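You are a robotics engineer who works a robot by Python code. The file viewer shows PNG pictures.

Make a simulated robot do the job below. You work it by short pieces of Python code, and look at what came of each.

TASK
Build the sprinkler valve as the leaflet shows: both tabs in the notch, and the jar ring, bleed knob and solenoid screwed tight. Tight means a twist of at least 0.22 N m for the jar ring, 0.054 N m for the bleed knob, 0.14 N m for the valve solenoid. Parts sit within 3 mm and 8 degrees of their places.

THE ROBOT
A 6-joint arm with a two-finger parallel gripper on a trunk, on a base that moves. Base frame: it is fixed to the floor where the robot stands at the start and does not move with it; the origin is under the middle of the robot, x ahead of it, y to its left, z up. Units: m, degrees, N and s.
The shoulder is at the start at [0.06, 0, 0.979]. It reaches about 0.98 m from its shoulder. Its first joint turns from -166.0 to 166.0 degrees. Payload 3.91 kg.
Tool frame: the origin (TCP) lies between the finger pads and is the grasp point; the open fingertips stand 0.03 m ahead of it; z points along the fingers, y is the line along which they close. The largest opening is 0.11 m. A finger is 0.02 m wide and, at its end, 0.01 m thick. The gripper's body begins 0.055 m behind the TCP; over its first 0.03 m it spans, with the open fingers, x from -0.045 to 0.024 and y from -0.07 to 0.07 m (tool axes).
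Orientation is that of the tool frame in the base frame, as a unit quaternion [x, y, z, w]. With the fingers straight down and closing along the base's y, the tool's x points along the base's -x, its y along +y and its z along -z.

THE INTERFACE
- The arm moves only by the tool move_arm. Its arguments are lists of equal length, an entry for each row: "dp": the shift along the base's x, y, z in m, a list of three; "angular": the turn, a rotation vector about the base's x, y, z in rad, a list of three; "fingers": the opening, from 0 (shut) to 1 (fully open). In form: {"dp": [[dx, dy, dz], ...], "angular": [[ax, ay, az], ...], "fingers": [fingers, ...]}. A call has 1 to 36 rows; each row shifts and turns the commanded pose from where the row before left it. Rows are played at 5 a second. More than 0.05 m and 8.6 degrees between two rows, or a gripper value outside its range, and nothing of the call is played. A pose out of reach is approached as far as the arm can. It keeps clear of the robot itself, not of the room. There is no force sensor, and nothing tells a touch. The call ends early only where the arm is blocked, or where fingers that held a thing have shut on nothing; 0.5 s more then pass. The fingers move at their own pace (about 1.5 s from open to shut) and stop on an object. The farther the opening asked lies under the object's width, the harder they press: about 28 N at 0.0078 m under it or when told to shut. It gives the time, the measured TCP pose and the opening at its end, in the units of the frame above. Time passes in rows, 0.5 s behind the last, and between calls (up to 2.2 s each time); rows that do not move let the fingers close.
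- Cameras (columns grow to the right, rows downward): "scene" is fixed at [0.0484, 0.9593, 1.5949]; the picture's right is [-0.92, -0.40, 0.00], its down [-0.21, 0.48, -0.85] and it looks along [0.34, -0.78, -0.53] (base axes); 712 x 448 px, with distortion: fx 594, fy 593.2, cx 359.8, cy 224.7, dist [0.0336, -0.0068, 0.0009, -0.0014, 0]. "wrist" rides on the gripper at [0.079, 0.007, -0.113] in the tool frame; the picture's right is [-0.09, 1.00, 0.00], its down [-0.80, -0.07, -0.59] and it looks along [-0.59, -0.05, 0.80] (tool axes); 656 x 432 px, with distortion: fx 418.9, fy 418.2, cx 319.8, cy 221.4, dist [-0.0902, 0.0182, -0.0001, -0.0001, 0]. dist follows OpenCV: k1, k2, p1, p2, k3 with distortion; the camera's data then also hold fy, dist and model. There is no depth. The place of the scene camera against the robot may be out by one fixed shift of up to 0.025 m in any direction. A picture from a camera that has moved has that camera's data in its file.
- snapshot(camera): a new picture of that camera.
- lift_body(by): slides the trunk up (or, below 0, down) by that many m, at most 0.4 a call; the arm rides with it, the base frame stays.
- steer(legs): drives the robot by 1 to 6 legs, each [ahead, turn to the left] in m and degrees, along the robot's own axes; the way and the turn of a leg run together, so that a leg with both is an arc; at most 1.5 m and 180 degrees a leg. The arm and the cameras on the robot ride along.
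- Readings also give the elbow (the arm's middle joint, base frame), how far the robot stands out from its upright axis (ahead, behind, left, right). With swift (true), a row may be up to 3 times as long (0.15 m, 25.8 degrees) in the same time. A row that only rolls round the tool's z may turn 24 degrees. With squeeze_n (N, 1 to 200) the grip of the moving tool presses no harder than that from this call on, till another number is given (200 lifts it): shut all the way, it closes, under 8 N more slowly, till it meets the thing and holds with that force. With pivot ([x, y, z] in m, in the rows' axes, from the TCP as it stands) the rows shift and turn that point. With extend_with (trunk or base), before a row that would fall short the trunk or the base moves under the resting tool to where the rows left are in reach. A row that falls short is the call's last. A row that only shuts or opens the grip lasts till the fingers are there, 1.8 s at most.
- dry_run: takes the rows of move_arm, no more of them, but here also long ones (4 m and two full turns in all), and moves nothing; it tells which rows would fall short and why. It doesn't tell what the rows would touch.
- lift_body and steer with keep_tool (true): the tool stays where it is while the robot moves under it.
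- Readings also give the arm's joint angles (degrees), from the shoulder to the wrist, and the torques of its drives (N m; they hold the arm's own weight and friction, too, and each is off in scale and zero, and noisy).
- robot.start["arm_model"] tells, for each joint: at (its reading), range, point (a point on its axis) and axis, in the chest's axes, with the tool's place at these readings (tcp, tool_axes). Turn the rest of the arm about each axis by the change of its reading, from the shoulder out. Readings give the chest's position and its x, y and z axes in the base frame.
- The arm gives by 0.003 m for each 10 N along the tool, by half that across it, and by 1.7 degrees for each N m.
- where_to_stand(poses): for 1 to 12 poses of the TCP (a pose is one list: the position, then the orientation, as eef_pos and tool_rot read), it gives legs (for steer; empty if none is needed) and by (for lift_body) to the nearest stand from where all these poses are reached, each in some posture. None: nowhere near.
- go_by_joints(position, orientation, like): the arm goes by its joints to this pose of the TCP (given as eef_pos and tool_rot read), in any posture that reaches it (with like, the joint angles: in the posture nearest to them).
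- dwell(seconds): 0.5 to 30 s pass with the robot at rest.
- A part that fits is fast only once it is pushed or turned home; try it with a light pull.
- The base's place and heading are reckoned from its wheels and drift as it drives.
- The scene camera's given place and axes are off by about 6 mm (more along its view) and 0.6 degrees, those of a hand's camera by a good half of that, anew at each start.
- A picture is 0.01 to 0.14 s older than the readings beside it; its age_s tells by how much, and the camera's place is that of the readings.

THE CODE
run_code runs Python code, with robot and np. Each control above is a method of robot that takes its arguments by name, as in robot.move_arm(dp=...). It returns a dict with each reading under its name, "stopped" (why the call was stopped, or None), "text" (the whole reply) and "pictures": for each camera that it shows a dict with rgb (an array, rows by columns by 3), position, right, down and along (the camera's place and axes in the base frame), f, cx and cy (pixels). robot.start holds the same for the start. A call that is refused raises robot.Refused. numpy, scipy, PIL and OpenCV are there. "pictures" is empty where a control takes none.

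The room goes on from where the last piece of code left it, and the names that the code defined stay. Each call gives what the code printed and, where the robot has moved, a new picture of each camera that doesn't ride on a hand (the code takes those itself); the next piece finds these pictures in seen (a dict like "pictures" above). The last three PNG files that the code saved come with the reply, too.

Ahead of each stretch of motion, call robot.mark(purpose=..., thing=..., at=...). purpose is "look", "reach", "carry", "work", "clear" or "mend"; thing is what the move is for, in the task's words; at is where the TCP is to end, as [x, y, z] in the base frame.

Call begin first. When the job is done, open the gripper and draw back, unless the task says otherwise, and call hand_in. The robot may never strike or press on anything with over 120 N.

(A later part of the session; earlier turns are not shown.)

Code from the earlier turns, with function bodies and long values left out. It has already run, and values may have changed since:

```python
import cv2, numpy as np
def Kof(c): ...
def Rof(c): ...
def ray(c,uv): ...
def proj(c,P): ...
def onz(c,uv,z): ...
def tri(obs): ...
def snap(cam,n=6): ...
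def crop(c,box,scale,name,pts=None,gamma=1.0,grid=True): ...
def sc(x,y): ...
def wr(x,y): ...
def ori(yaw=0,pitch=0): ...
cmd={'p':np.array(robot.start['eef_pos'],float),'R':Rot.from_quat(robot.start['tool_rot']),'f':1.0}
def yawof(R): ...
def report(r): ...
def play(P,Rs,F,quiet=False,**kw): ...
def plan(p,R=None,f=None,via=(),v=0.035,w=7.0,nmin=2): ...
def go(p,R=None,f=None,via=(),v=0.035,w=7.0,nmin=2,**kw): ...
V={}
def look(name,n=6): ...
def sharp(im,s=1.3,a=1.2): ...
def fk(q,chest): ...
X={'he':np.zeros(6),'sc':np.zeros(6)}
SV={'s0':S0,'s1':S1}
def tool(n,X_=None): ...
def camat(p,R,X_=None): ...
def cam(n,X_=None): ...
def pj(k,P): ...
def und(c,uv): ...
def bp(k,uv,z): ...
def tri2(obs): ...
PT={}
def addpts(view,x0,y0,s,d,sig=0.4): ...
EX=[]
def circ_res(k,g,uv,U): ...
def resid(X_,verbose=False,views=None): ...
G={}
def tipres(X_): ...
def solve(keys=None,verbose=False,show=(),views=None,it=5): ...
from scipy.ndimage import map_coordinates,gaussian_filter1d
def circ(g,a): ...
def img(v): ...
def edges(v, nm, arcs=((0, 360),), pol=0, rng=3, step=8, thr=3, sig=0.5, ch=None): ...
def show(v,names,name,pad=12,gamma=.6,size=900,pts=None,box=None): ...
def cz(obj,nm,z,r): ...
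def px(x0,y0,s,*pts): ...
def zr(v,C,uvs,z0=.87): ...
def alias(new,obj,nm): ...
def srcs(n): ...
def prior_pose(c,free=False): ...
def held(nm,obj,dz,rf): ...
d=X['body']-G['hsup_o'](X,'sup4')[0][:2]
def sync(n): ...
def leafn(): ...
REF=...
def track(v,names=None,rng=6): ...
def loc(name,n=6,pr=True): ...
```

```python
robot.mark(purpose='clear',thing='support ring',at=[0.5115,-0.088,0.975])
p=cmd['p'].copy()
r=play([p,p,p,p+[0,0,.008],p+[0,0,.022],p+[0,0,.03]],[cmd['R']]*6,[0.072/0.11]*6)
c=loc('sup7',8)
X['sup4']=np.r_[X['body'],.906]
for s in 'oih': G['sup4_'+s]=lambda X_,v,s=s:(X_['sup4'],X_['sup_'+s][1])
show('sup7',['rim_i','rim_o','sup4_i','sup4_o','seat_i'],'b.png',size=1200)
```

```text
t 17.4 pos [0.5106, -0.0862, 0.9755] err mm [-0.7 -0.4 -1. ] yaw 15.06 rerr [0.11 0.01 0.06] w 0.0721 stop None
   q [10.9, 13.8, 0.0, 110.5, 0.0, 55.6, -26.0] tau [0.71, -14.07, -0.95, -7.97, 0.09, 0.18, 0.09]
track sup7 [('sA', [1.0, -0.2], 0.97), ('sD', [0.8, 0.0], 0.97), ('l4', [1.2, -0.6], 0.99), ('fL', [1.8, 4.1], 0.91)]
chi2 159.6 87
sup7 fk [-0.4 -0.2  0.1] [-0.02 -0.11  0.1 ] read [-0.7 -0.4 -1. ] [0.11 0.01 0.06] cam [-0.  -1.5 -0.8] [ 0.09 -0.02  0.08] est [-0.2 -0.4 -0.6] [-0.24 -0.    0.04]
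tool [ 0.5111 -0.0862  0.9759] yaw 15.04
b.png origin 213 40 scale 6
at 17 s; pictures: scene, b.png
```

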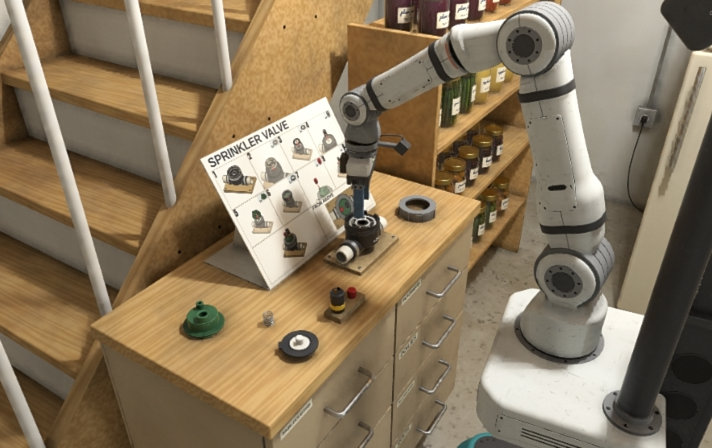

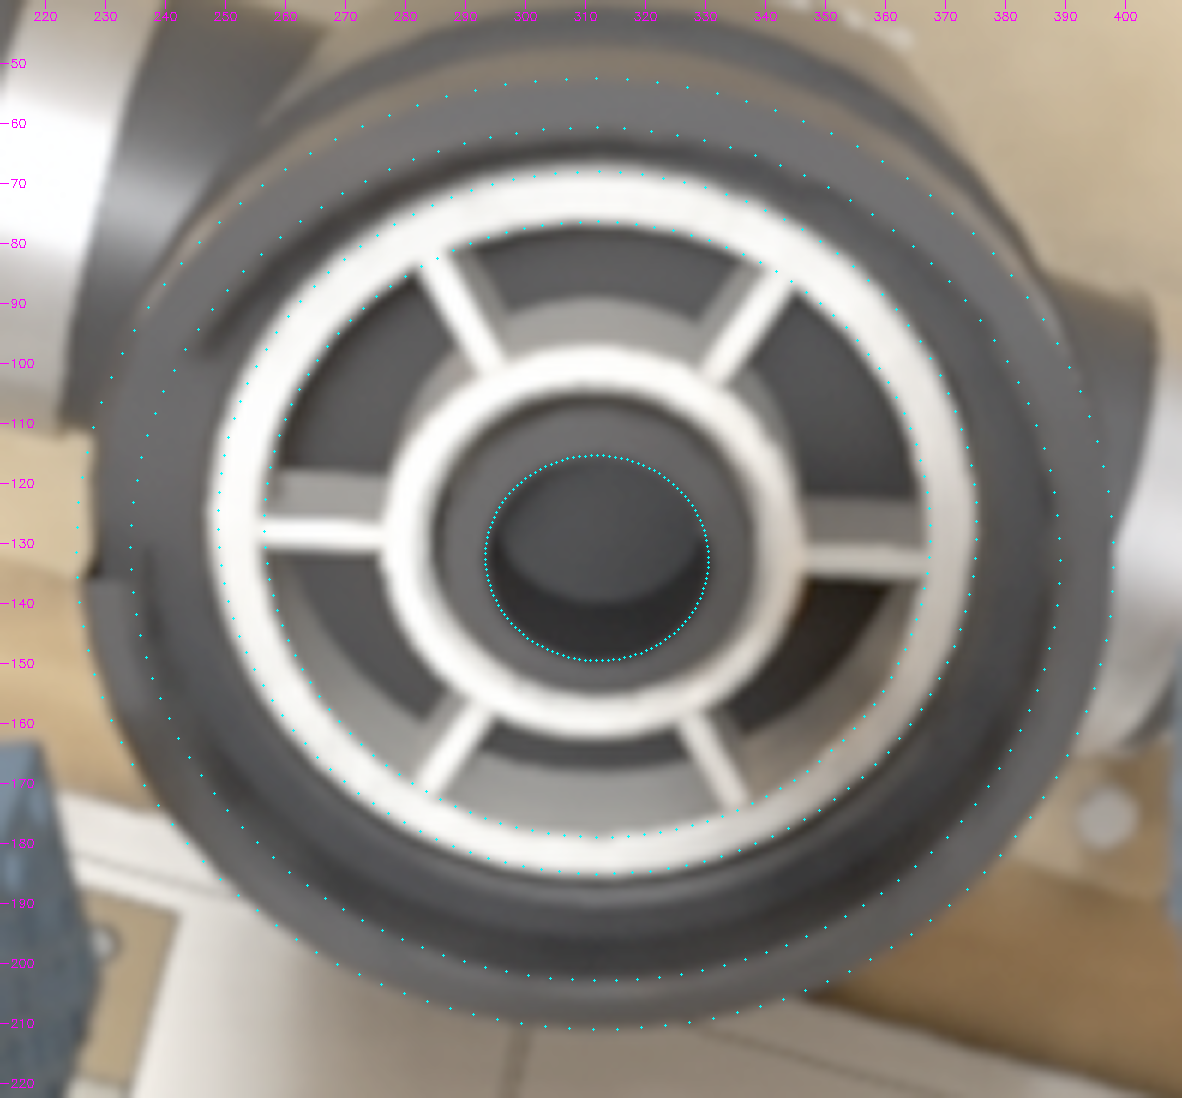

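```python
PT['fL'].pop('sup7');REF.pop('fL')
addpts('sup7',213,40,6,dict(sC=(1107,818)))
print(edges('sup7','seat_i',pol=1,thr=1,step=12),edges('sup7','rim_o',((-50,55),),pol=1),edges('sup7','rim_o',((140,245),),pol=1,step=6,thr=.7,rng=3,ch=[1,0,-1]),edges('sup7','sup4_i',pol=1,step=12))
solve(['v_sup7','sup4'],views=['sup7'],show=['sup4'])
X['dia']=X['p_dtop'][:2].copy();print(X['p_dtop'])
cz('dia','dia_o',*zr('w0',X['dia'],px(280,100,6,(150,255),(330,88),(503,245),(310,410))))
cz('dia','dia_w',*zr('w0',X['dia'],px(280,100,6,(224,260),(325,170),(421,257),(320,348))))
cz('dia','dia_s',X['p_dtop'][2],.006)
for v in('w0','s1'):print(edges(v,'dia_o',((60,350),),pol=1,rng=2,step=12),edges(v,'dia_w',((0,360),) if v=='w0' else ((0,260),),pol=-1,rng=2,step=20))
solve(['dia','dia_o','dia_w'],show='all')
for v,uv in (('w0',px(280,100,6,(400,419),(468,372))),('s1',px(175,290,8,(827,418),(827,466)))):
    P=bp(cam(v),uv,X['dia_o'][0])[:,:2]-X['dia'];print(v,P,np.degrees(np.arctan2(*P.mean(0)[::-1])),np.linalg.norm(P[0]-P[1]))
d=X['p_sB']-X['p_sA'];print('board',np.degrees(np.arctan2(d[1],d[0])))
P=bp(cam('body1'),px(170,40,6,(253,587),(315,806)),X['rim_o'][0])[:,:2]-X['body'];print(P,np.degrees(np.arctan2(*P.mean(0)[::-1])),np.linalg.norm(P[0]-P[1]))
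SV['s3']=snap('scene',6)
show('s3',['dia_o','dia_w','dia_s'],'a.png');show('w0',['dia_o','dia_w','dia_s'],'b.png')
```

```text
30 13 18 30
sup4 [511.1  -88.87 907.14] +- [0.17 0.08 0.38]
chi2 77.8 165
[0.4885 0.2485 0.8575]
[0.8439 0.0345] [-1.1252  0.0995  1.0115  0.0141]
[0.8464 0.0191] [-0.2845 -0.0224  0.3605 -0.0536]
17 18
19 13
dia [489.15 248.93] +- [0.23 0.18]
dia_o [842.54  34.93] +- [0.43 0.16]
dia_w [844.54  18.46] +- [0.47 0.13]
chi2 559.4 1018
w0 [[0.0381 0.013 ]
 [0.0285 0.0273]] 31.211796631225674 0.017226383400234763
s1 [[0.0369 0.0126]
 [0.0289 0.0262]] 30.55848520783241 0.01574351381883881
board -98.72094798618848
[[-0.0158 -0.0358]
 [ 0.0043 -0.0385]] -98.80415548961864 0.02023722391845229
a.png origin 267 317 scale 14
b.png origin 291 101 scale 10
at 17 s; pictures: a.png, b.png
```

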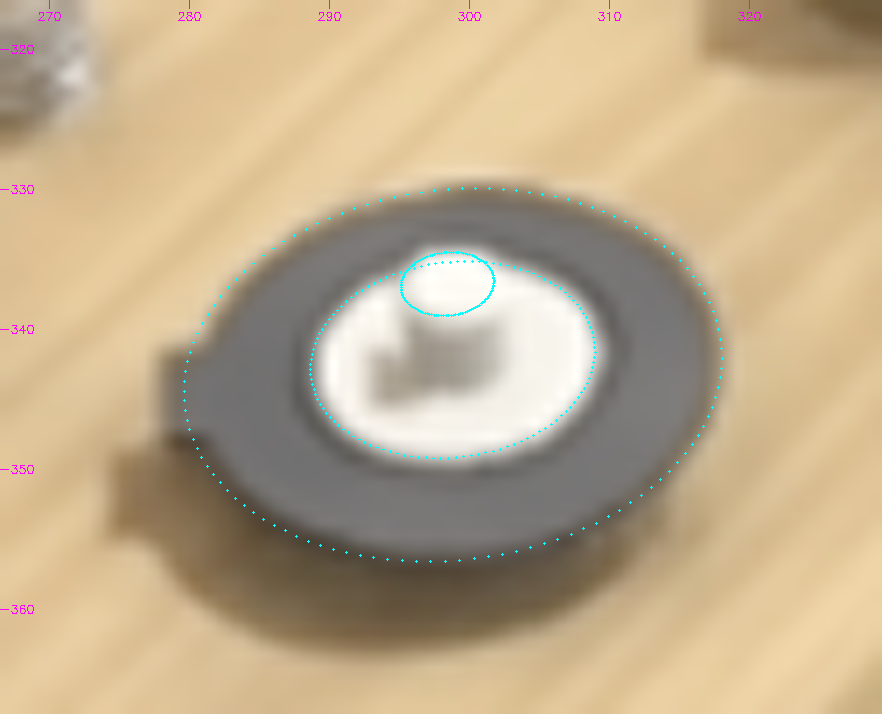

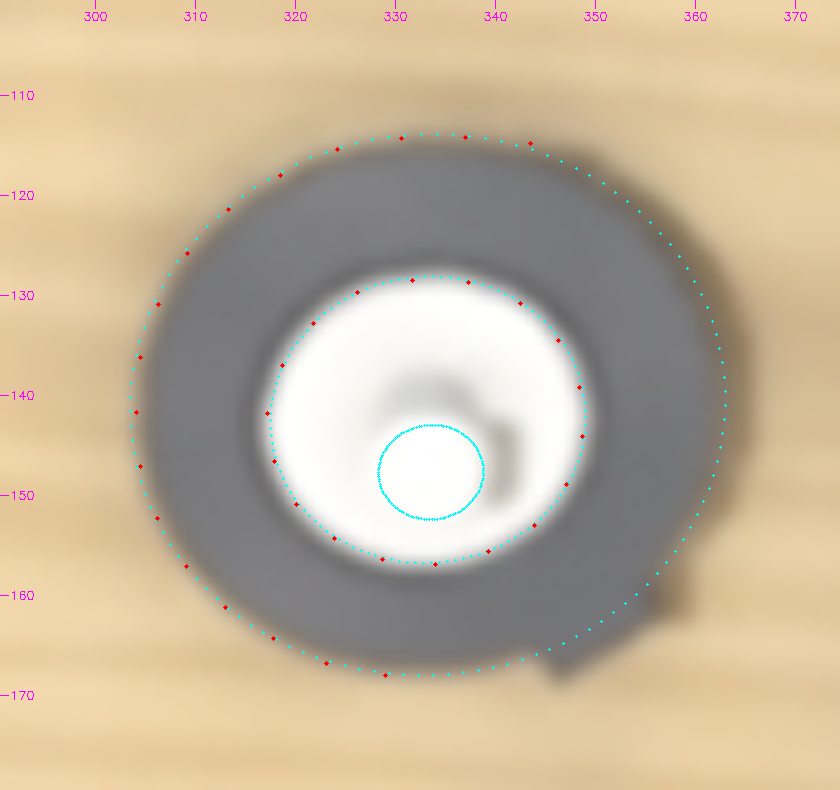

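```python
robot.mark(purpose='reach',thing='diaphragm',at=[0.4892,0.2489,0.877])
r=go([0.4892,0.2489,0.905],ori(100),f=0.04/0.11,via=[[0.495,0.2,0.985],[0.4892,0.2489,0.95]])
c=look('dia1',8);srcs('dia1')
crop(c,(0,0,656,300),2,'w.png',gamma=0.7)
show('dia1',['dia_o','dia_w','dia_s'],'b.png',pad=25,size=1200)
```

```text
t 21.3 pos [0.4888, 0.2469, 0.9044] err mm [-0.4 -2.  -0.6] yaw 100.14 rerr [-0.16 -0.01  0.14] w 0.0395 stop None
   q [-29.9, 23.8, 0.0, 108.5, -0.1, 47.7, -70.2] tau [0.56, -16.83, -0.89, -7.4, 0.14, 0.13, 0.1]
dia1 fk [-0.1 -1.5 -0.7] [-0.06 -0.04  0.16] read [-0.4 -2.  -0.6] [-0.16 -0.01  0.14] cam [-2.2 -3.1 -0.9] [-0.11  0.02  0.13] est [-0.7 -2.  -0.8] [-0.11 -0.01  0.14]
b.png origin 213 41 scale 5
at 21 s; pictures: scene, w.png, b.png
```

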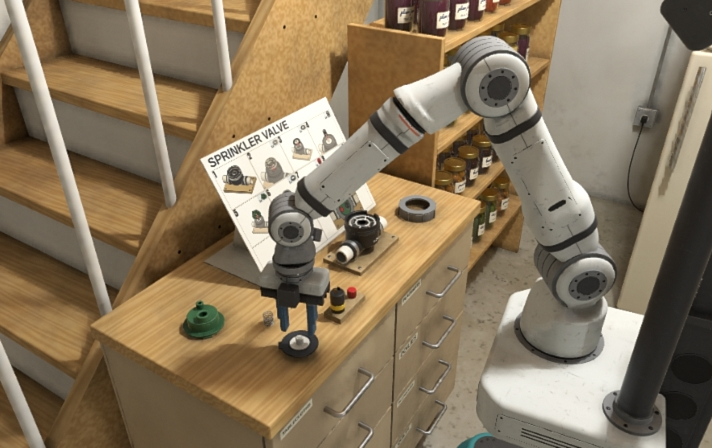

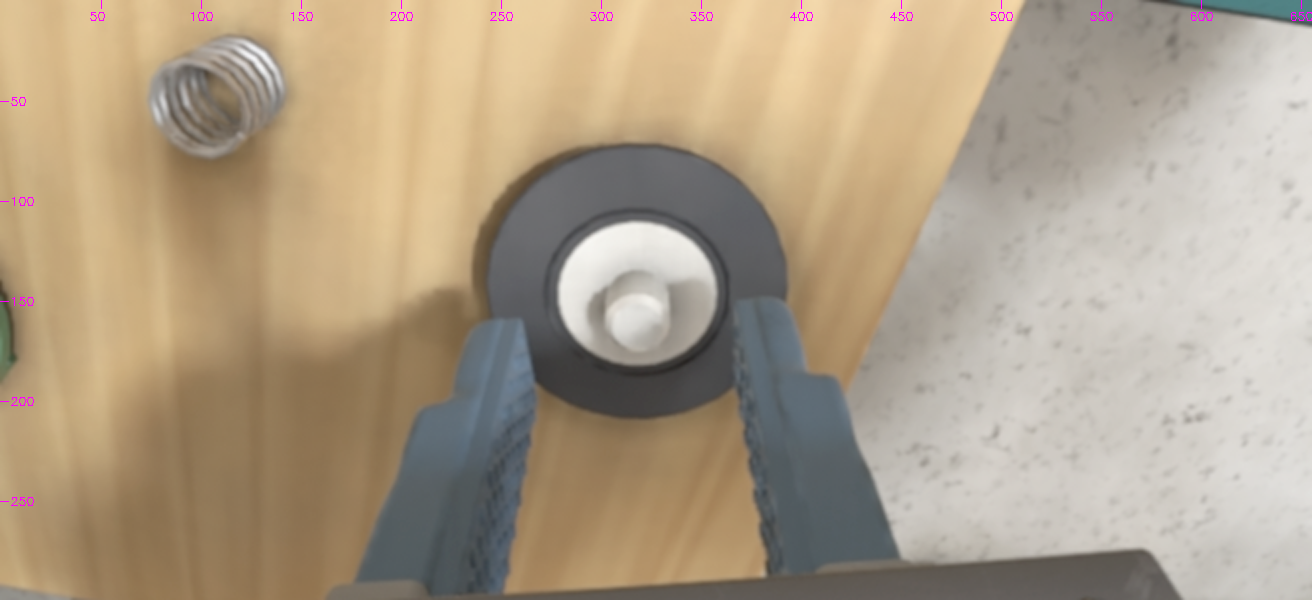

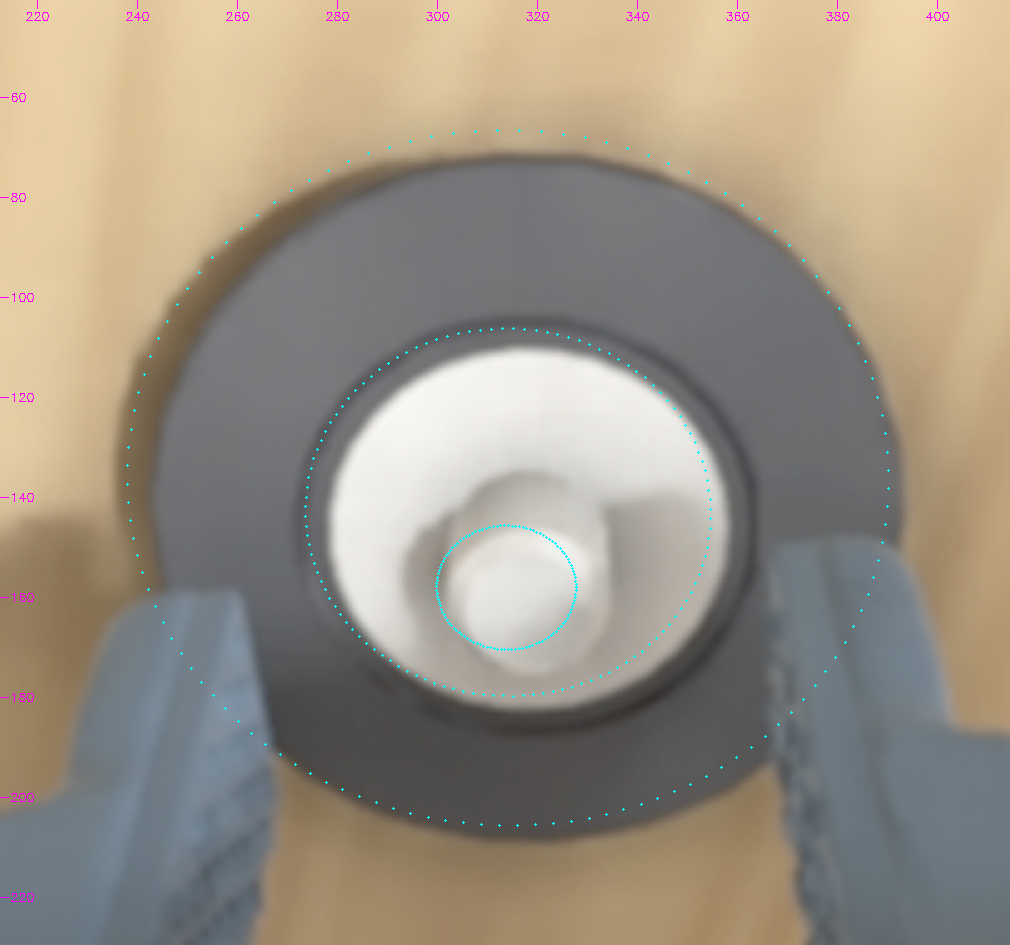

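```python
old=X['dia'].copy();X['dia']=bp(cam('dia1'),[[318,148]],X['dia_w'][0])[:2]
print(edges('dia1','dia_o',((60,135),(200,300)),pol=1,rng=3,step=8),edges('dia1','dia_w',pol=-1,rng=3,step=12))
solve(show=('he','body','dia','dia_o','dia_w','rim_o','tip','p_dtop'));resid(X,True,['dia1','w0','s1'])
srcs('dia1')
cz('dia','dia_s',*zr('dia1',X['dia'],px(213,41,5,(447,600),(609,598),(528,525),(528,674))))
print(zr('dia1',X['dia'],px(213,41,5,(527,470),(470,493),(585,492))))
show('dia1',['dia_o','dia_w','dia_s'],'b.png',pad=25,size=1200)
print(tool('dia1')[0],X['dia'])
```

```text
23 30
he [ 4.38  3.13 -1.03 -0.04 -0.08  0.15] +- [0.37 0.25 0.85 0.06 0.08 0.08]
tip [ 9.29 29.18] +- [0.23 0.86]
p_dtop [487.19 248.62 858.46] +- [0.83 0.56 1.68]
body [511.06 -88.28] +- [0.41 0.23]
rim_o [915.81  39.08] +- [0.96 0.11]
dia [487.69 249.15] +- [0.39 0.35]
dia_o [843.9  34.8] +- [1.16 0.14]
dia_w [845.45  18.11] +- [1.16 0.08]
chi2 609.0 1077
  edge w0 seat_o 18 mean -0.43 sd 0.26
  edge w0 seat_i 18 mean 0.58 sd 0.24
  edge w0 rim_o 12 mean 0.04 sd 0.24
  edge w0 rim_i 9 mean 0.27 sd 0.07
  edge w0 sup_o 12 mean -0.38 sd 0.12
  edge w0 sup_i 12 mean 0.34 sd 0.11
  edge s1 sup_i 18 mean 0.36 sd 0.13
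  edge s1 seat_i 12 mean 0.51 sd 0.05
  edge w0 dia_o 17 mean 0.05 sd 0.23
  edge w0 dia_w 18 mean -0.26 sd 0.23
  edge s1 dia_o 19 mean -0.19 sd 0.35
  edge s1 dia_w 13 mean -0.02 sd 0.10
  edge dia1 dia_o 23 mean -0.09 sd 0.73
  edge dia1 dia_w 30 mean 0.06 sd 0.13
dia1 fk [-0.1 -1.5 -0.7] [-0.06 -0.04  0.16] read [-0.4 -2.  -0.6] [-0.16 -0.01  0.14] cam [-2.2 -3.1 -0.9] [-0.11  0.02  0.13] est [-0.3 -2.4 -0.6] [-0.13 -0.03  0.14]
[0.8575 0.0071] [-0.4147 -0.2341  0.3324  0.3165]
[0.8462 0.0072] [-0.0008 -0.009   0.0099]
[0.8462 0.0072]
b.png origin 217 45 scale 5
[0.4889 0.2465 0.9044] [0.4877 0.2492]
at 21 s; pictures: b.png
```

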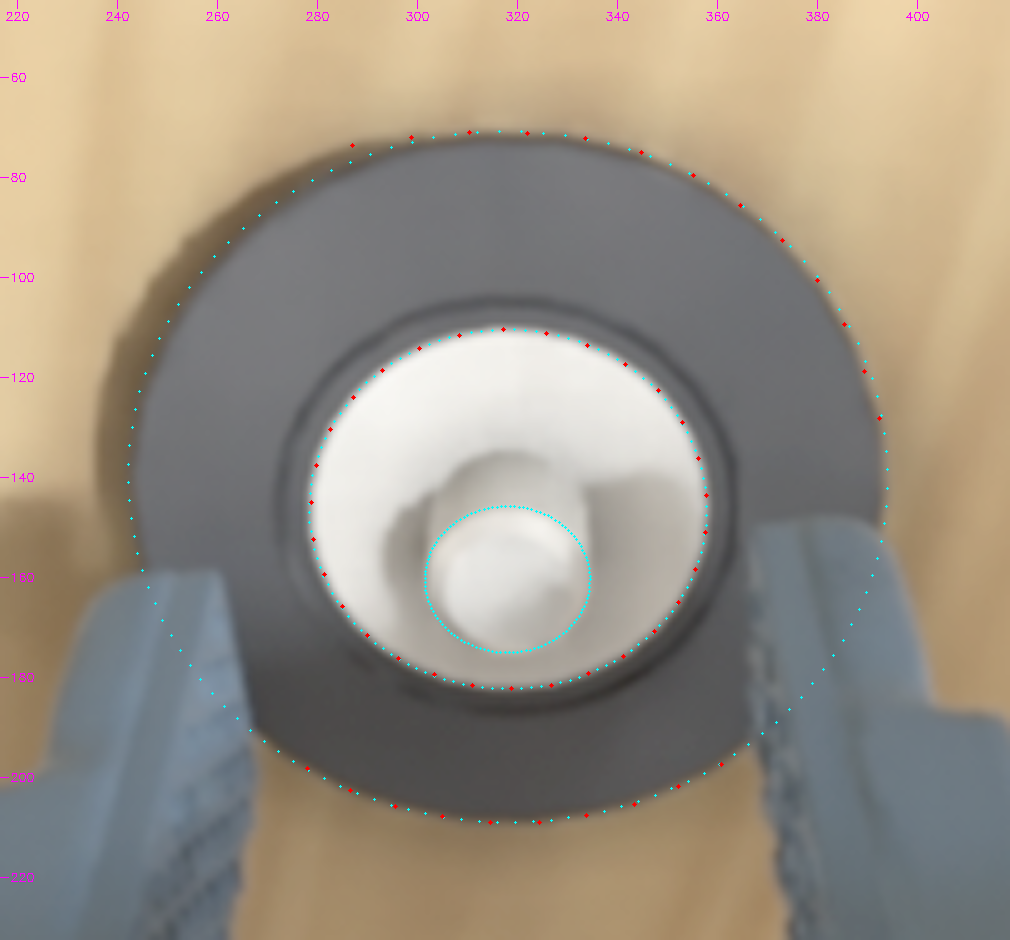

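```python
def rel(v,t): return cmd['p']+(np.array(t,float)-tool(v)[0])
r=go(rel('dia1',np.r_[X['dia'],0.877]),f=0.026/0.11,v=0.012)
c=look('dia2',6)
print(edges('dia2','dia_w',((80,120),(225,335)),pol=-1,rng=4,step=8),edges('dia2','dia_o',((85,115),(200,280)),pol=1,rng=4,step=8))
solve(['v_dia2'],views=['dia2'],verbose=True);srcs('dia2');print(tool('dia2')[0],X['dia'])
show('dia2',['dia_o','dia_w','dia_s'],'b.png',pad=25,size=1200)
```

```text
t 22.5 pos [0.488, 0.2514, 0.8756] err mm [-0.  -0.2 -2. ] yaw 100.14 rerr [-0.18  0.15  0.14] w 0.0258 stop None
   q [-30.4, 26.4, 0.0, 109.4, -0.1, 44.3, -69.8] tau [0.85, -17.68, -0.9, -6.62, 0.11, 0.01, 0.09]
19 14
  edge dia2 dia_w 19 mean 0.08 sd 0.21
  edge dia2 dia_o 14 mean 0.07 sd 0.39
chi2 51.9 124
dia2 fk [ 0.1  0.3 -0.6] [-0.11  0.04  0.27] read [-0.  -0.2 -2. ] [-0.18  0.15  0.14] cam [ 1.1 -1.3 -0.1] [-0.09  0.07  0.18] est [ 0.2 -1.1 -0.4] [-0.14  0.1   0.2 ]
[0.4882 0.2504 0.8772] [0.4877 0.2492]
b.png origin 204 57 scale 5
at 23 s; pictures: scene, b.png
```

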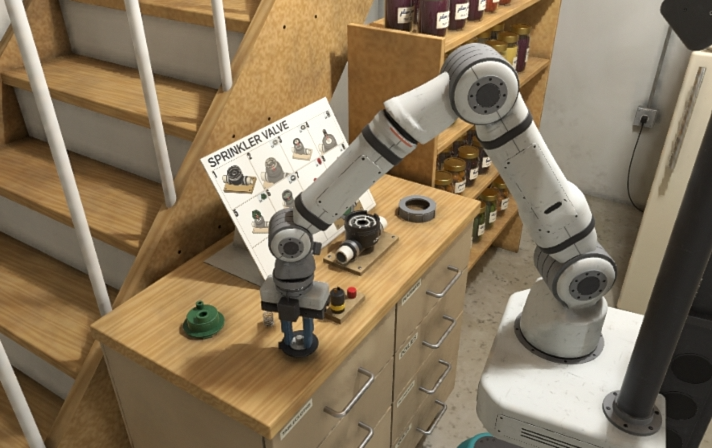

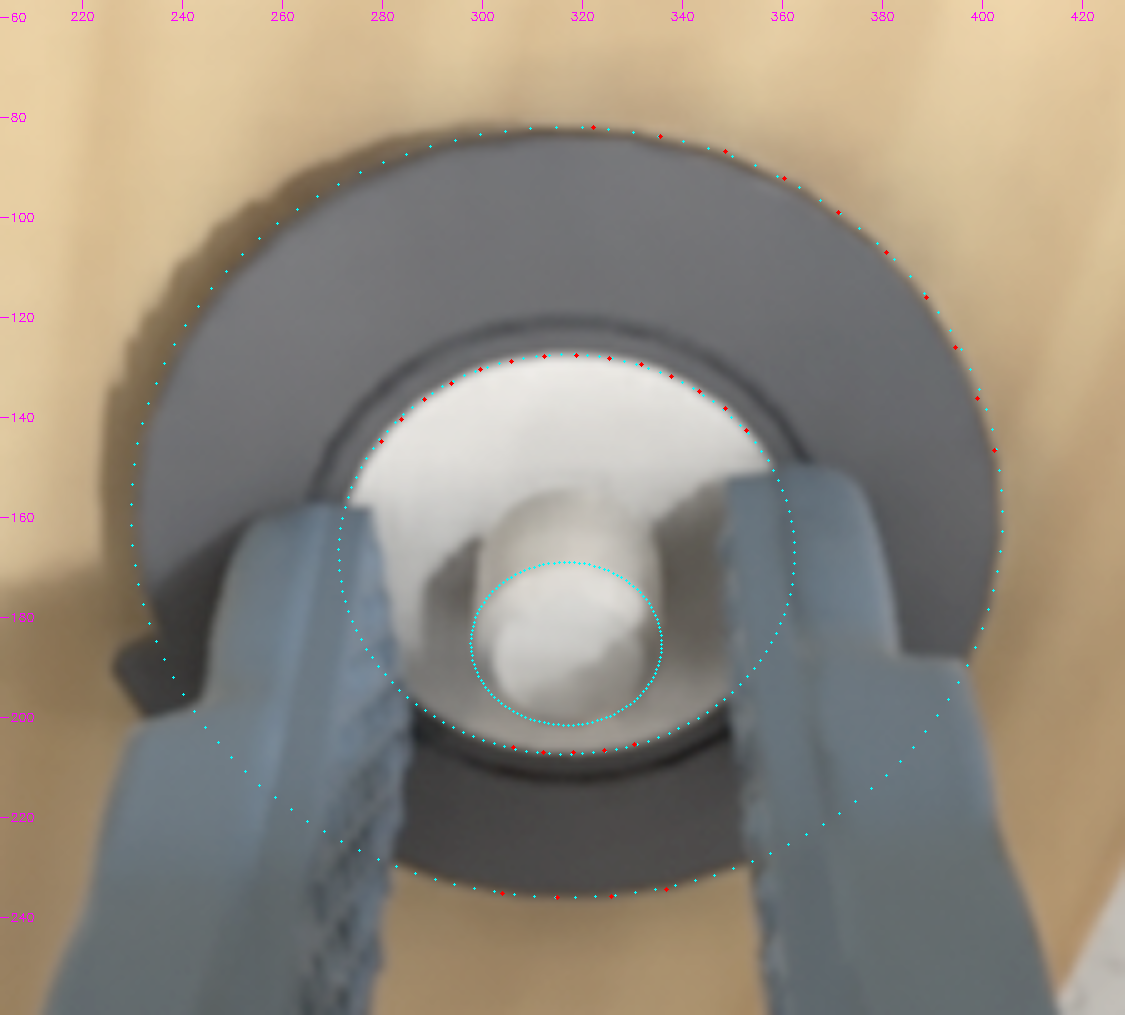

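```python
p=cmd['p']+[-0.0003,-0.0008,0]
r=play([p,p],[cmd['R']]*2,[0.02/0.11,0],squeeze_n=22)
c=look('dia3',4)
assert 0.010<r['width']<0.016
robot.mark(purpose='carry',thing='diaphragm',at=[0.5111,-0.0883,0.943])
r=go([0.5108,-0.0868,0.9615],ori(-29.7),via=[[0.4877,0.2507,0.98],[0.50,0.08,0.995],[0.5108,-0.0868,0.99]],v=0.035)
c=loc('dia4',8)
crop(V['dia3'],(200,50,440,260),4,'a.png',gamma=.6)
show('dia4',['rim_i','rim_o'],'b.png',box=(200,40,440,260),size=1200,gamma=.5)
```

```text
t 23.7 pos [0.4878, 0.2511, 0.8753] err mm [ 0.1  0.3 -2.3] yaw 100.14 rerr [-0.18  0.15  0.14] w 0.0126 stop None
   q [-30.4, 26.4, 0.0, 109.5, -0.1, 44.2, -69.8] tau [0.28, -18.6, -0.89, -6.62, 0.06, 0.04, 0.15]
t 29.4 pos [0.5107, -0.0877, 0.9618] err mm [-0.1 -0.9  0.3] yaw -29.80 rerr [-0.28 -0.16 -0.1 ] w 0.0126 stop None
   q [11.0, 14.8, 0.0, 111.7, -0.3, 53.3, 18.8] tau [0.59, -14.25, -0.81, -8.01, 0.01, 0.01, 0.07]
track dia4 [('sB', [-0.6, 0.8], 0.97), ('sC', [-1.0, 1.5], 0.83)]
chi2 44.2 101
dia4 fk [-0.3 -0.7  0.3] [-0.27 -0.16  0.08] read [-0.1 -0.9  0.3] [-0.28 -0.16 -0.1 ] cam [ 2.  -2.8  1.8] [-0.22 -0.26 -0.07] est [ 0.1 -0.6  0.6] [-0.25 -0.17  0.03]
tool [ 0.5109 -0.0874  0.9621] yaw -29.67
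b.png origin 200 40 scale 5
at 29 s; pictures: scene, a.png, b.png
```

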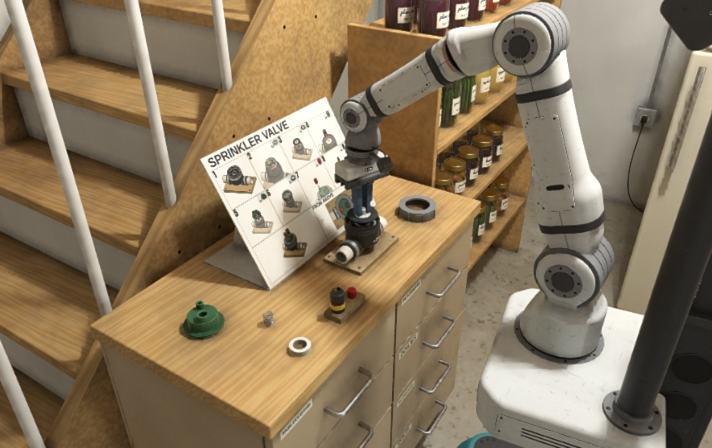

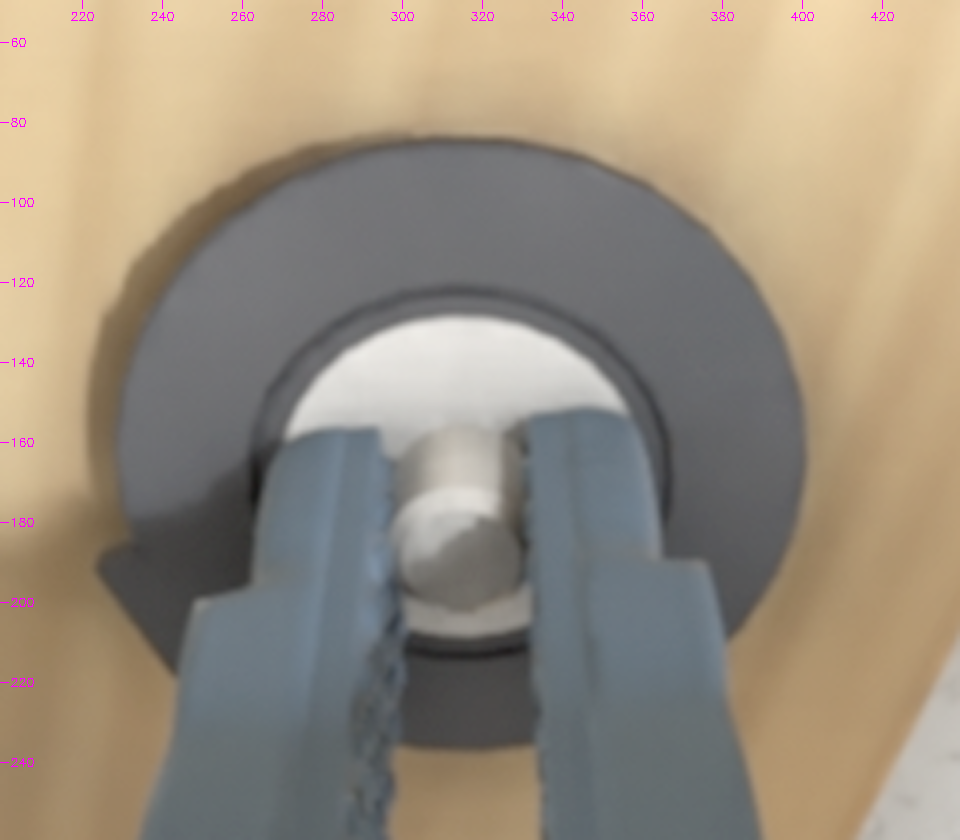

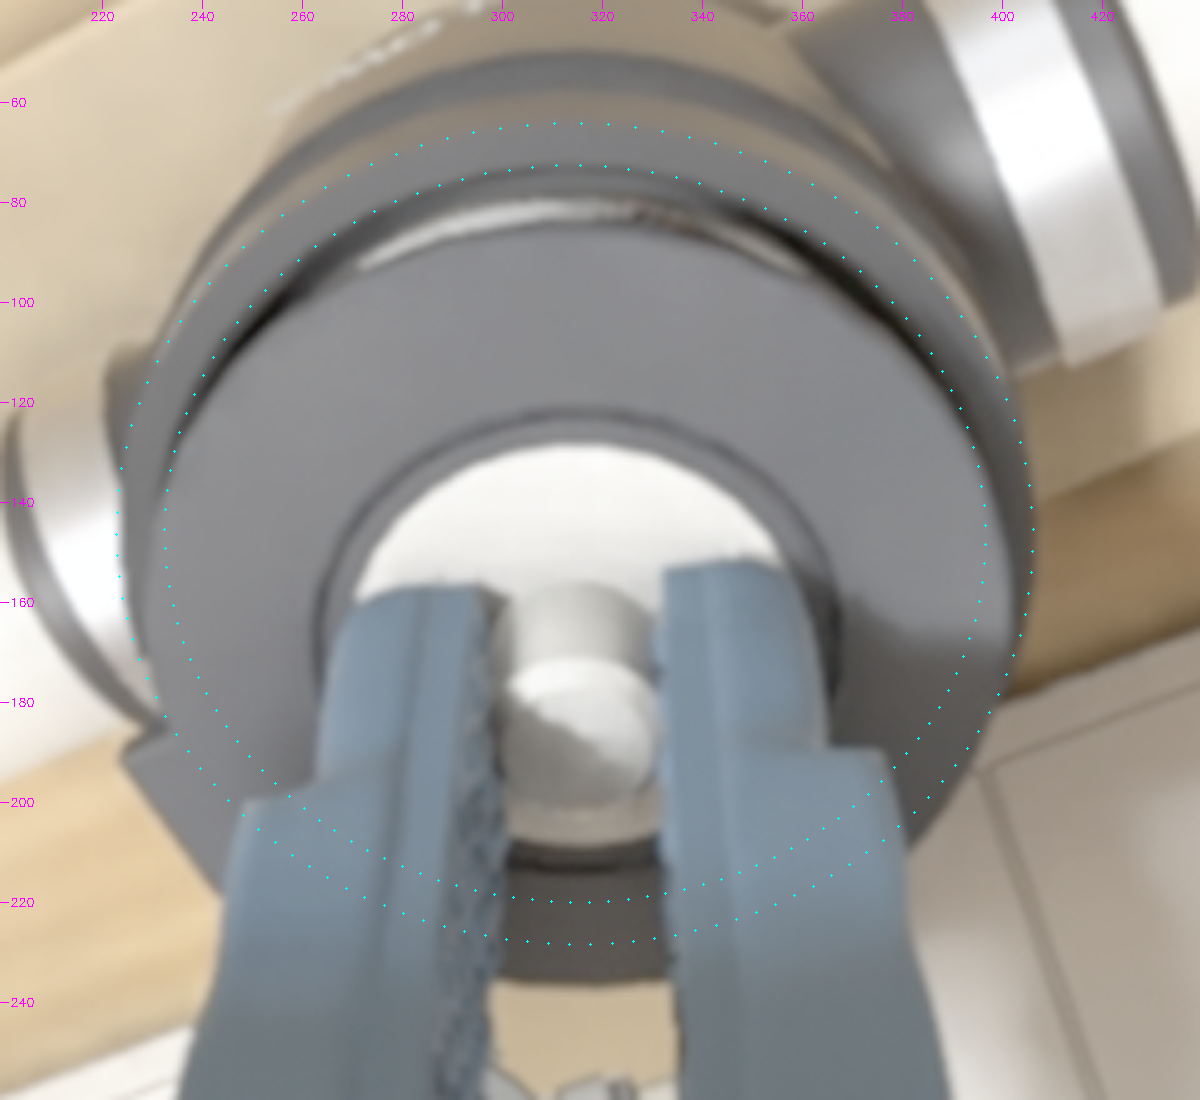

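```python
X['hdia']=np.array([0,0,.0312])
held('hdia_w','hdia',0,lambda X_:X_['dia_w'][1]);held('hdia_o','hdia',0.0015,lambda X_:X_['dia_o'][1])
EX.append(lambda X_:[X_['hdia'][1]/2e-4,(X_['hdia'][2]-(tool('dia2',X_)[0][2]-0.0004-X_['dia_w'][0]))/4e-4])
def rimedges(v,inner=True,half=55):
    y=yawof(tool(v)[1])+180
    return edges(v,'rim_o',((y-half,y+half),),pol=1,step=6,thr=.7,rng=3,ch=[1,0,-1]),(edges(v,'rim_i',((y-40,y+40),),pol=1,step=6,thr=.7,rng=2,sig=.8) if inner else 0)
print(edges('dia4','hdia_w',((95,205),(-48,-10)),pol=-1,rng=4,step=8),rimedges('dia4'))
solve(show=('he','body','hdia','rim_o','tip'));resid(X,True,['dia4'])
g=G['hdia_o'](X,'dia4');print(g,tool('dia4')[0])
P=bp(cam('dia4'),px(200,40,5,(121,763),(220,892),(165,735)),g[0][2])[:,:2]-g[0][:2]
a=np.radians(-98.7);e1=np.array([np.cos(a),np.sin(a)]);e2=np.array([-np.sin(a),np.cos(a)]);print(P@e1,P@e2)
show('dia4',['rim_i','rim_o','hdia_w','hdia_o'],'b.png',size=1200,gamma=.5)
SV['s4']=snap('scene',6);crop(SV['s4'],(335,190,395,245),16,'s.png',gamma=.5)
```

```text
19 (17, 14)
he [ 4.43  3.13 -1.06 -0.05 -0.03  0.14] +- [0.34 0.22 0.83 0.06 0.07 0.07]
tip [ 9.3  29.41] +- [0.23 0.84]
body [511.02 -88.3 ] +- [0.37 0.21]
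rim_o [915.54  39.12] +- [0.93 0.1 ]
hdia [ 0.94 -0.03 31.56] +- [0.36 0.13 1.07]
chi2 637.8 1178
  edge dia4 hdia_w 19 mean -0.01 sd 0.06
  edge dia4 rim_o 17 mean -0.02 sd 0.21
  edge dia4 rim_i 14 mean 0.15 sd 0.43
(array([ 0.5102, -0.0874,  0.9291]), np.float64(0.034807550621306464), array([-0.0031,  0.0039,  1.    ])) [ 0.5109 -0.0877  0.9622]
[0.0391 0.0389 0.0343] [-0.0071  0.0079 -0.0078]
b.png origin 211 51 scale 5
at 29 s; pictures: b.png, s.png
```

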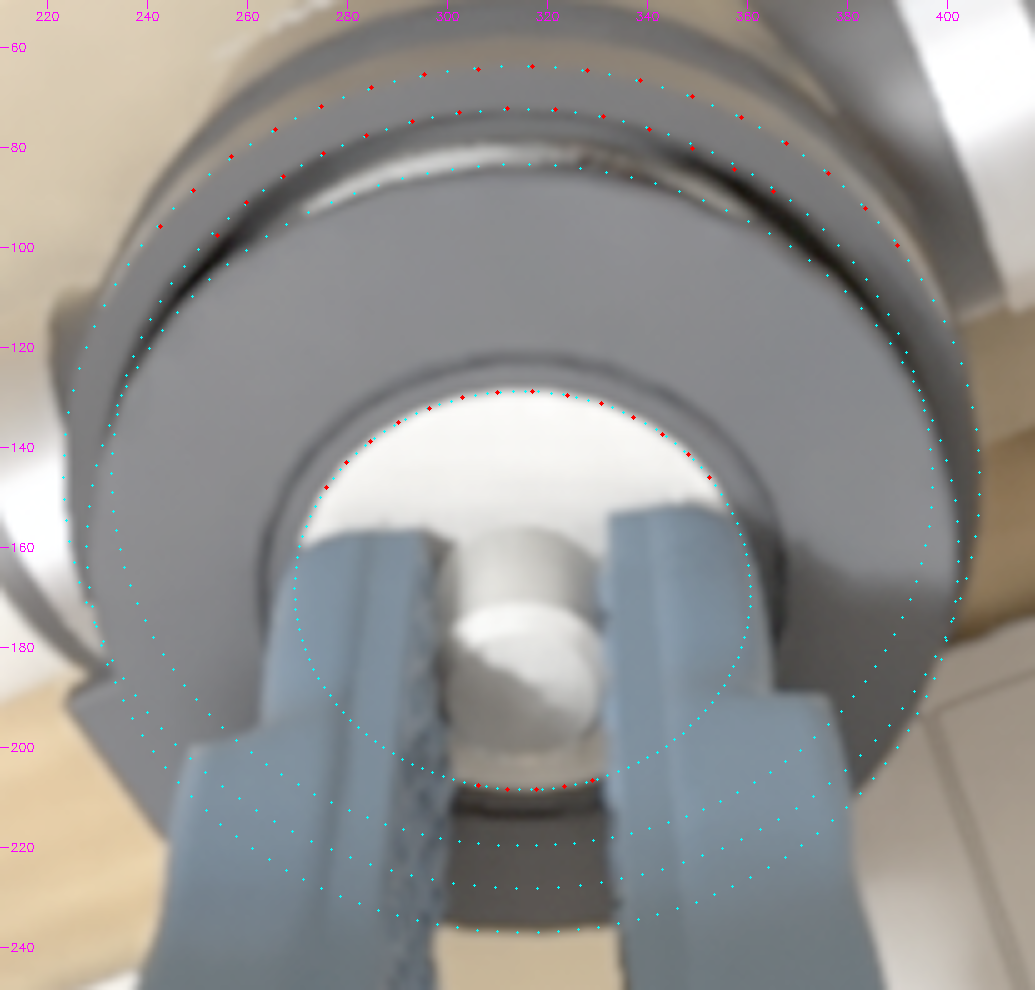

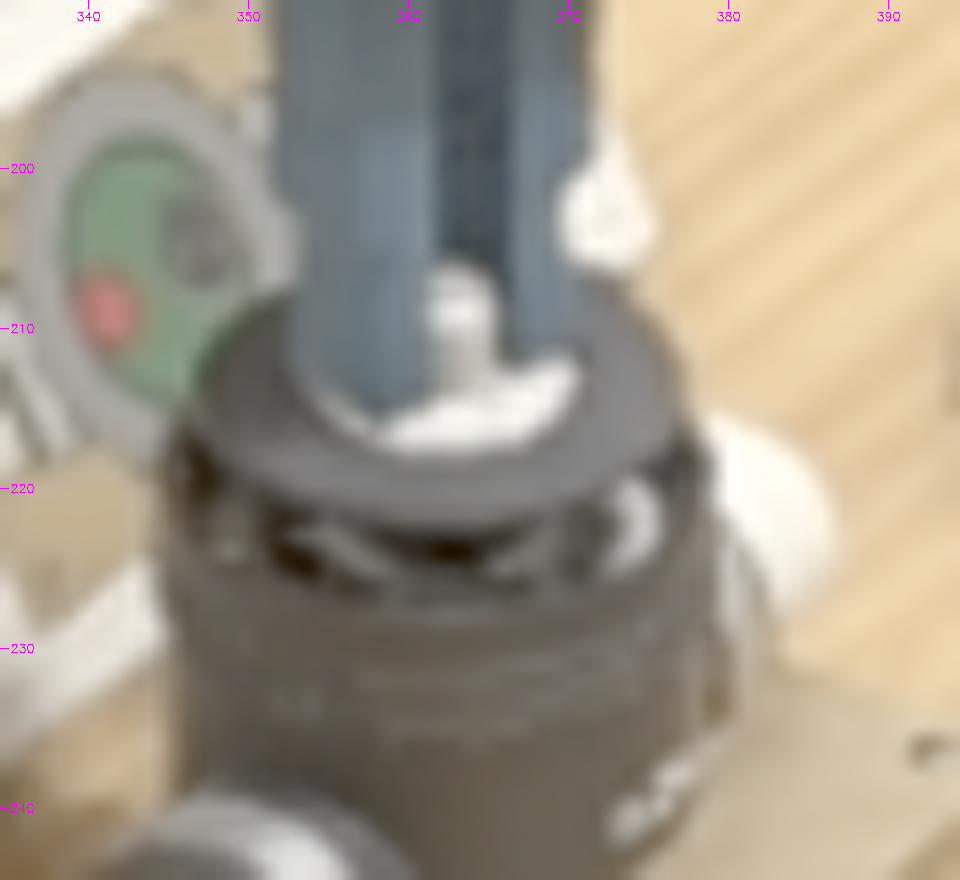

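```python
d=X['body']-G['hdia_o'](X,'dia4')[0][:2]
r=go(cmd['p']+np.r_[d,-0.012],ori(-30.2),v=0.005)
c=loc('dia5',6);print(rimedges('dia5',False));solve(['v_dia5'],views=['dia5'],verbose=True);print(G['hdia_o'](X,'dia5'),X['body'])
show('dia5',['rim_o','hdia_w','hdia_o'],'b.png',size=1200,gamma=.5,pad=20)
```

```text
t 30.5 pos [0.5113, -0.088, 0.9489] err mm [-0.4 -0.3 -0.6] yaw -30.13 rerr [-0.28 -0.16  0.07] w 0.0126 stop None
   q [11.0, 15.9, 0.0, 112.4, -0.3, 51.5, 19.2] tau [0.35, -15.37, -0.79, -7.39, 0.1, 0.03, 0.13]
track dia5 [('sB', [-0.4, 0.4], 0.98), ('sC', [-0.4, 0.4], 0.83)]
chi2 40.2 109
dia5 fk [ 0.1 -0.1 -0.3] [-0.27 -0.16  0.18] read [-0.4 -0.3 -0.6] [-0.28 -0.16  0.07] cam [-0.1 -1.4  0.4] [-0.22 -0.12  0.14] est [-0.1 -0.2 -0.3] [-0.24 -0.15  0.13]
tool [ 0.5115 -0.0879  0.9492] yaw -30.07
(17, 0)
  edge dia5 rim_o 17 mean -0.02 sd 0.19
chi2 43.8 126
(array([ 0.5109, -0.0877,  0.9162]), np.float64(0.034807550621306464), array([-0.0022,  0.0036,  1.    ])) [ 0.511  -0.0883]
b.png origin 196 52 scale 5
at 31 s; pictures: scene, b.png
```

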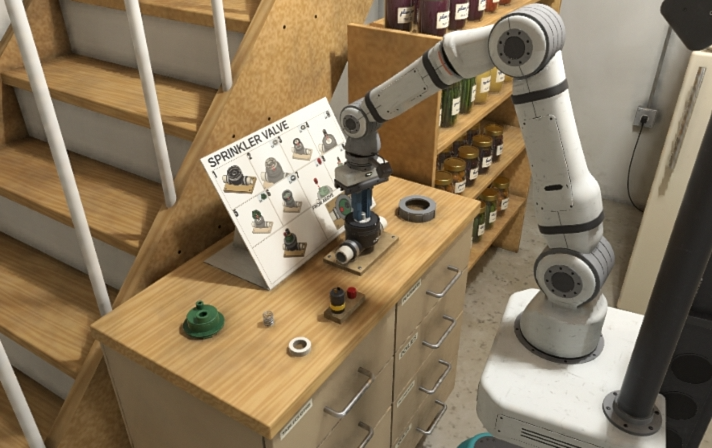

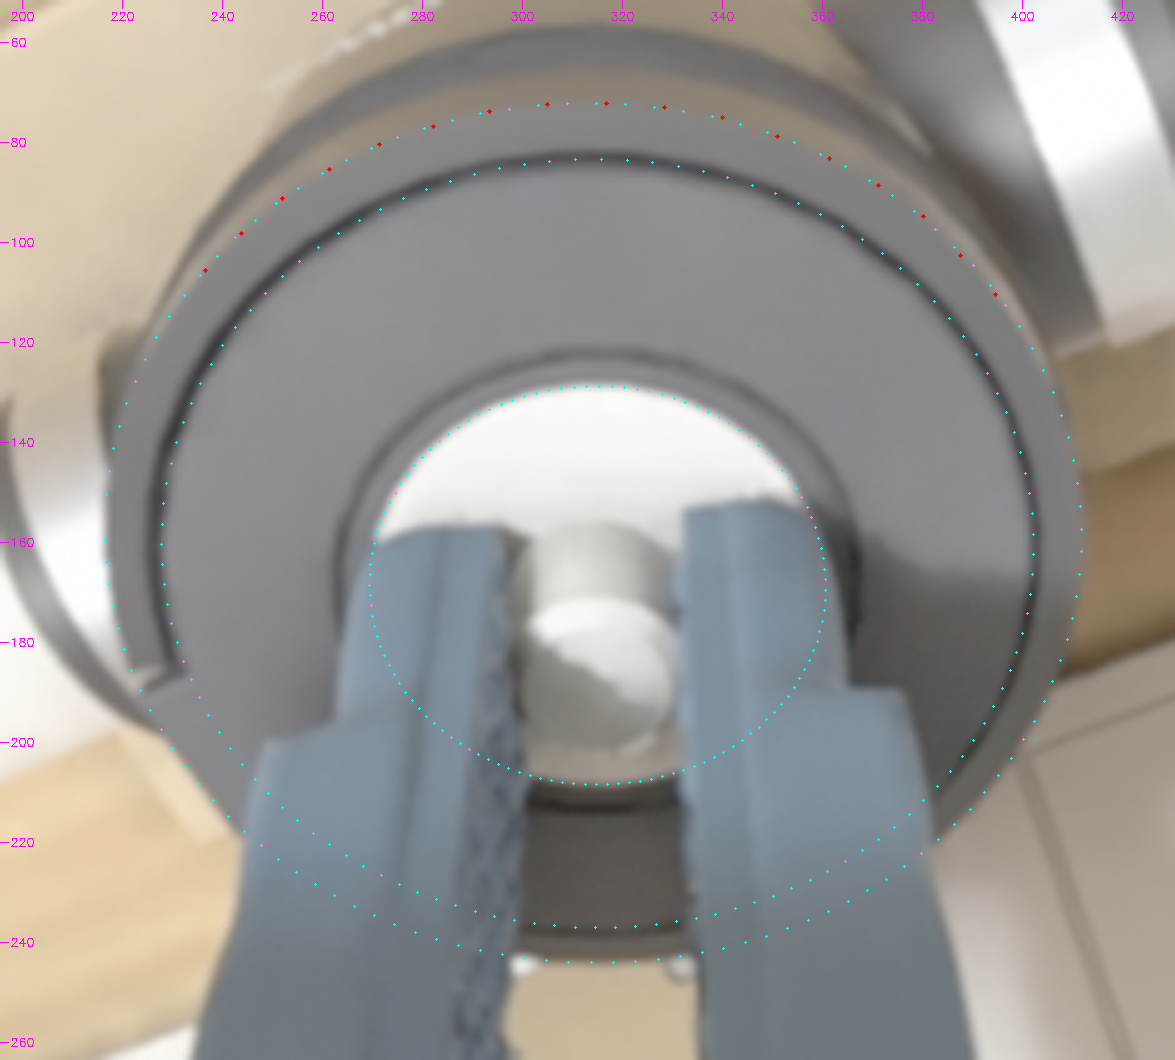

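```python
r=go(cmd['p']+[0,-0.0005,-0.0075],v=0.004)
c=loc('dia6',6);print(rimedges('dia6',False));solve(['v_dia6'],views=['dia6'],verbose=True);print(G['hdia_o'](X,'dia6'),X['body'])
show('dia6',['rim_o','hdia_w','hdia_o'],'b.png',size=1000,gamma=.5,pad=20)
```

```text
t 31.3 pos [0.5125, -0.0887, 0.943] err mm [ 0.8 -0.5  1. ] yaw -30.13 rerr [-0.17 -0.19  0.07] w 0.0126 stop None
   q [11.1, 16.5, 0.0, 112.7, -0.2, 50.7, 19.1] tau [0.67, -14.41, -0.89, -6.84, 0.12, 0.16, 0.12]
track dia6 [('sB', [-0.6, 0.2], 0.98), ('sC', [-0.3, 0.2], 0.87)]
chi2 41.0 115
dia6 fk [ 0.3 -0.1  0.8] [-0.17 -0.08  0.12] read [ 0.8 -0.5  1. ] [-0.17 -0.19  0.07] cam [ 1.  -1.3  0.9] [-0.24 -0.11  0.08] est [ 0.7 -0.4  0.7] [-0.19 -0.13  0.09]
tool [ 0.5124 -0.0886  0.9427] yaw -30.11
(18, 0)
  edge dia6 rim_o 18 mean 0.00 sd 0.17
chi2 43.3 133
(array([ 0.5116, -0.0883,  0.9097]), np.float64(0.034807550621306464), array([-0.0022,  0.003 ,  1.    ])) [ 0.511  -0.0883]
b.png origin 192 55 scale 4
at 31 s; pictures: scene, b.png
```

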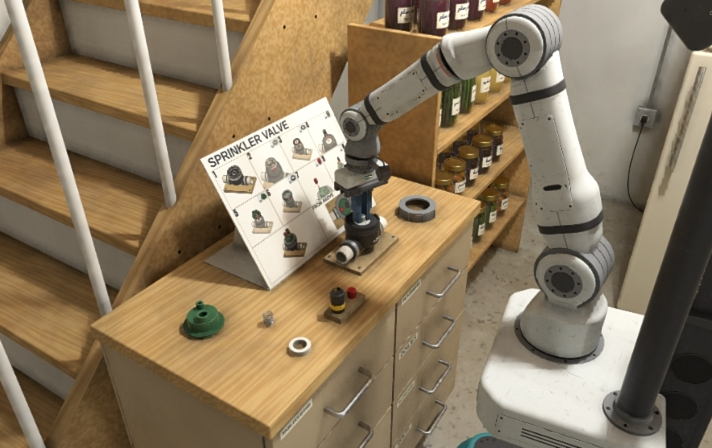

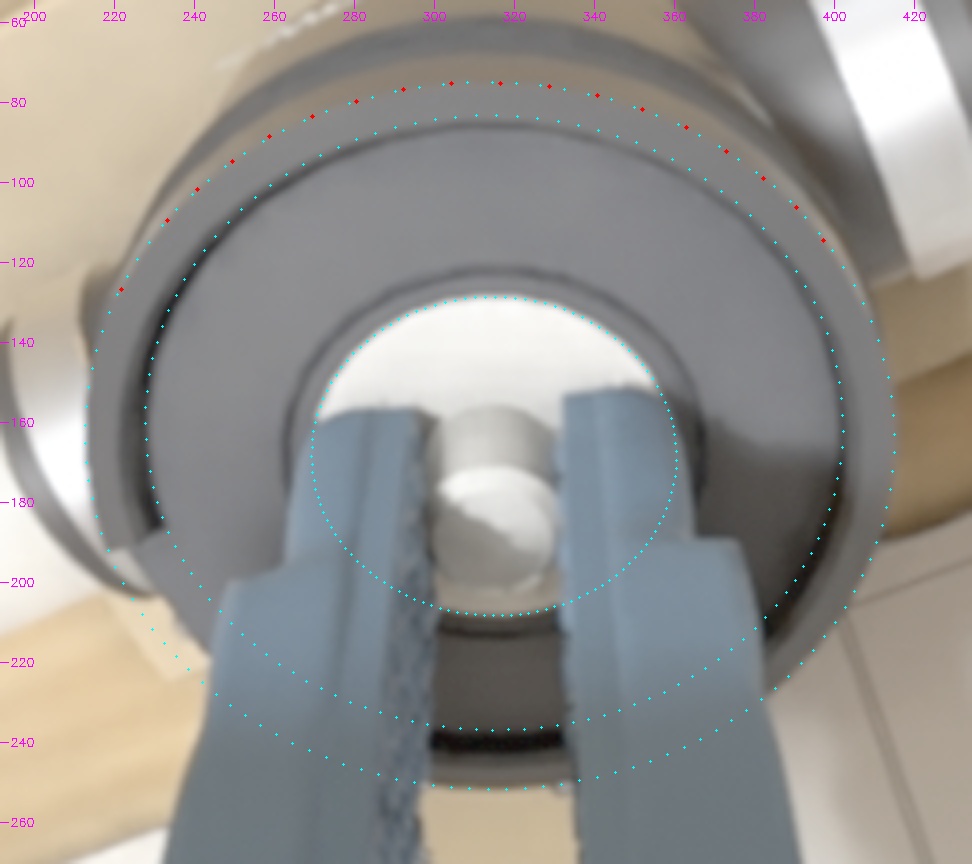

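```python
robot.mark(purpose='clear',thing='diaphragm',at=[0.5115,-0.088,0.985])
p=cmd['p'].copy()
r=play([p,p,p+[0,0,.005],p+[0,0,.018],p+[0,0,.034],p+[0,0,.043]],[cmd['R']]*6,[0.04/0.11]*6)
c=loc('dia7',8)
X['dia2']=np.r_[X['body'],.911];G['dia2_w']=lambda X_,v:(X_['dia2'],X_['dia_w'][1]);G['dia2_s']=lambda X_,v:(X_['dia2']+[0,0,.012],.007)
print(rimedges('dia7',False),edges('dia7','dia2_w',pol=-1,rng=3,step=12));solve(['v_dia7','dia2'],views=['dia7'],show=['dia2'],verbose=True)
show('dia7',['rim_o','dia2_w','dia2_s'],'b.png',size=1000,gamma=.5,pad=20)
crop(V['dia1'],(60,5,160,95),9,'a.png');crop(V['sup1'],(555,190,645,275),10,'c.png')
```

```text
t 33.5 pos [0.512, -0.0885, 0.9851] err mm [ 0.3 -0.3  0.1] yaw -30.13 rerr [-0.17 -0.19  0.07] w 0.0399 stop None
   q [11.1, 13.3, 0.0, 109.6, -0.2, 56.9, 19.1] tau [0.84, -13.93, -0.79, -7.86, 0.1, 0.15, 0.08]
track dia7 [('sB', [-1.0, 0.8], 0.98), ('red', [-1.0, 0.6], 1.0)]
chi2 43.6 121
dia7 fk [ 0.1 -0.1  0.8] [-0.2  -0.17  0.11] read [ 0.3 -0.3  0.1] [-0.17 -0.19  0.07] cam [ 0.1 -1.7  1.3] [-0.22 -0.23  0.08] est [0.2 0.1 0.6] [-0.16 -0.2   0.09]
tool [ 0.5119 -0.0881  0.9856] yaw -30.11
(17, 0) 30
  edge dia7 rim_o 17 mean -0.05 sd 0.48
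  edge dia7 dia2_w 30 mean 0.00 sd 0.07
dia2 [511.71 -87.85 911.27] +- [0.19 0.17 0.56]
chi2 60.7 168
b.png origin 211 25 scale 4
at 34 s; pictures: scene, b.png, a.png, c.png
```

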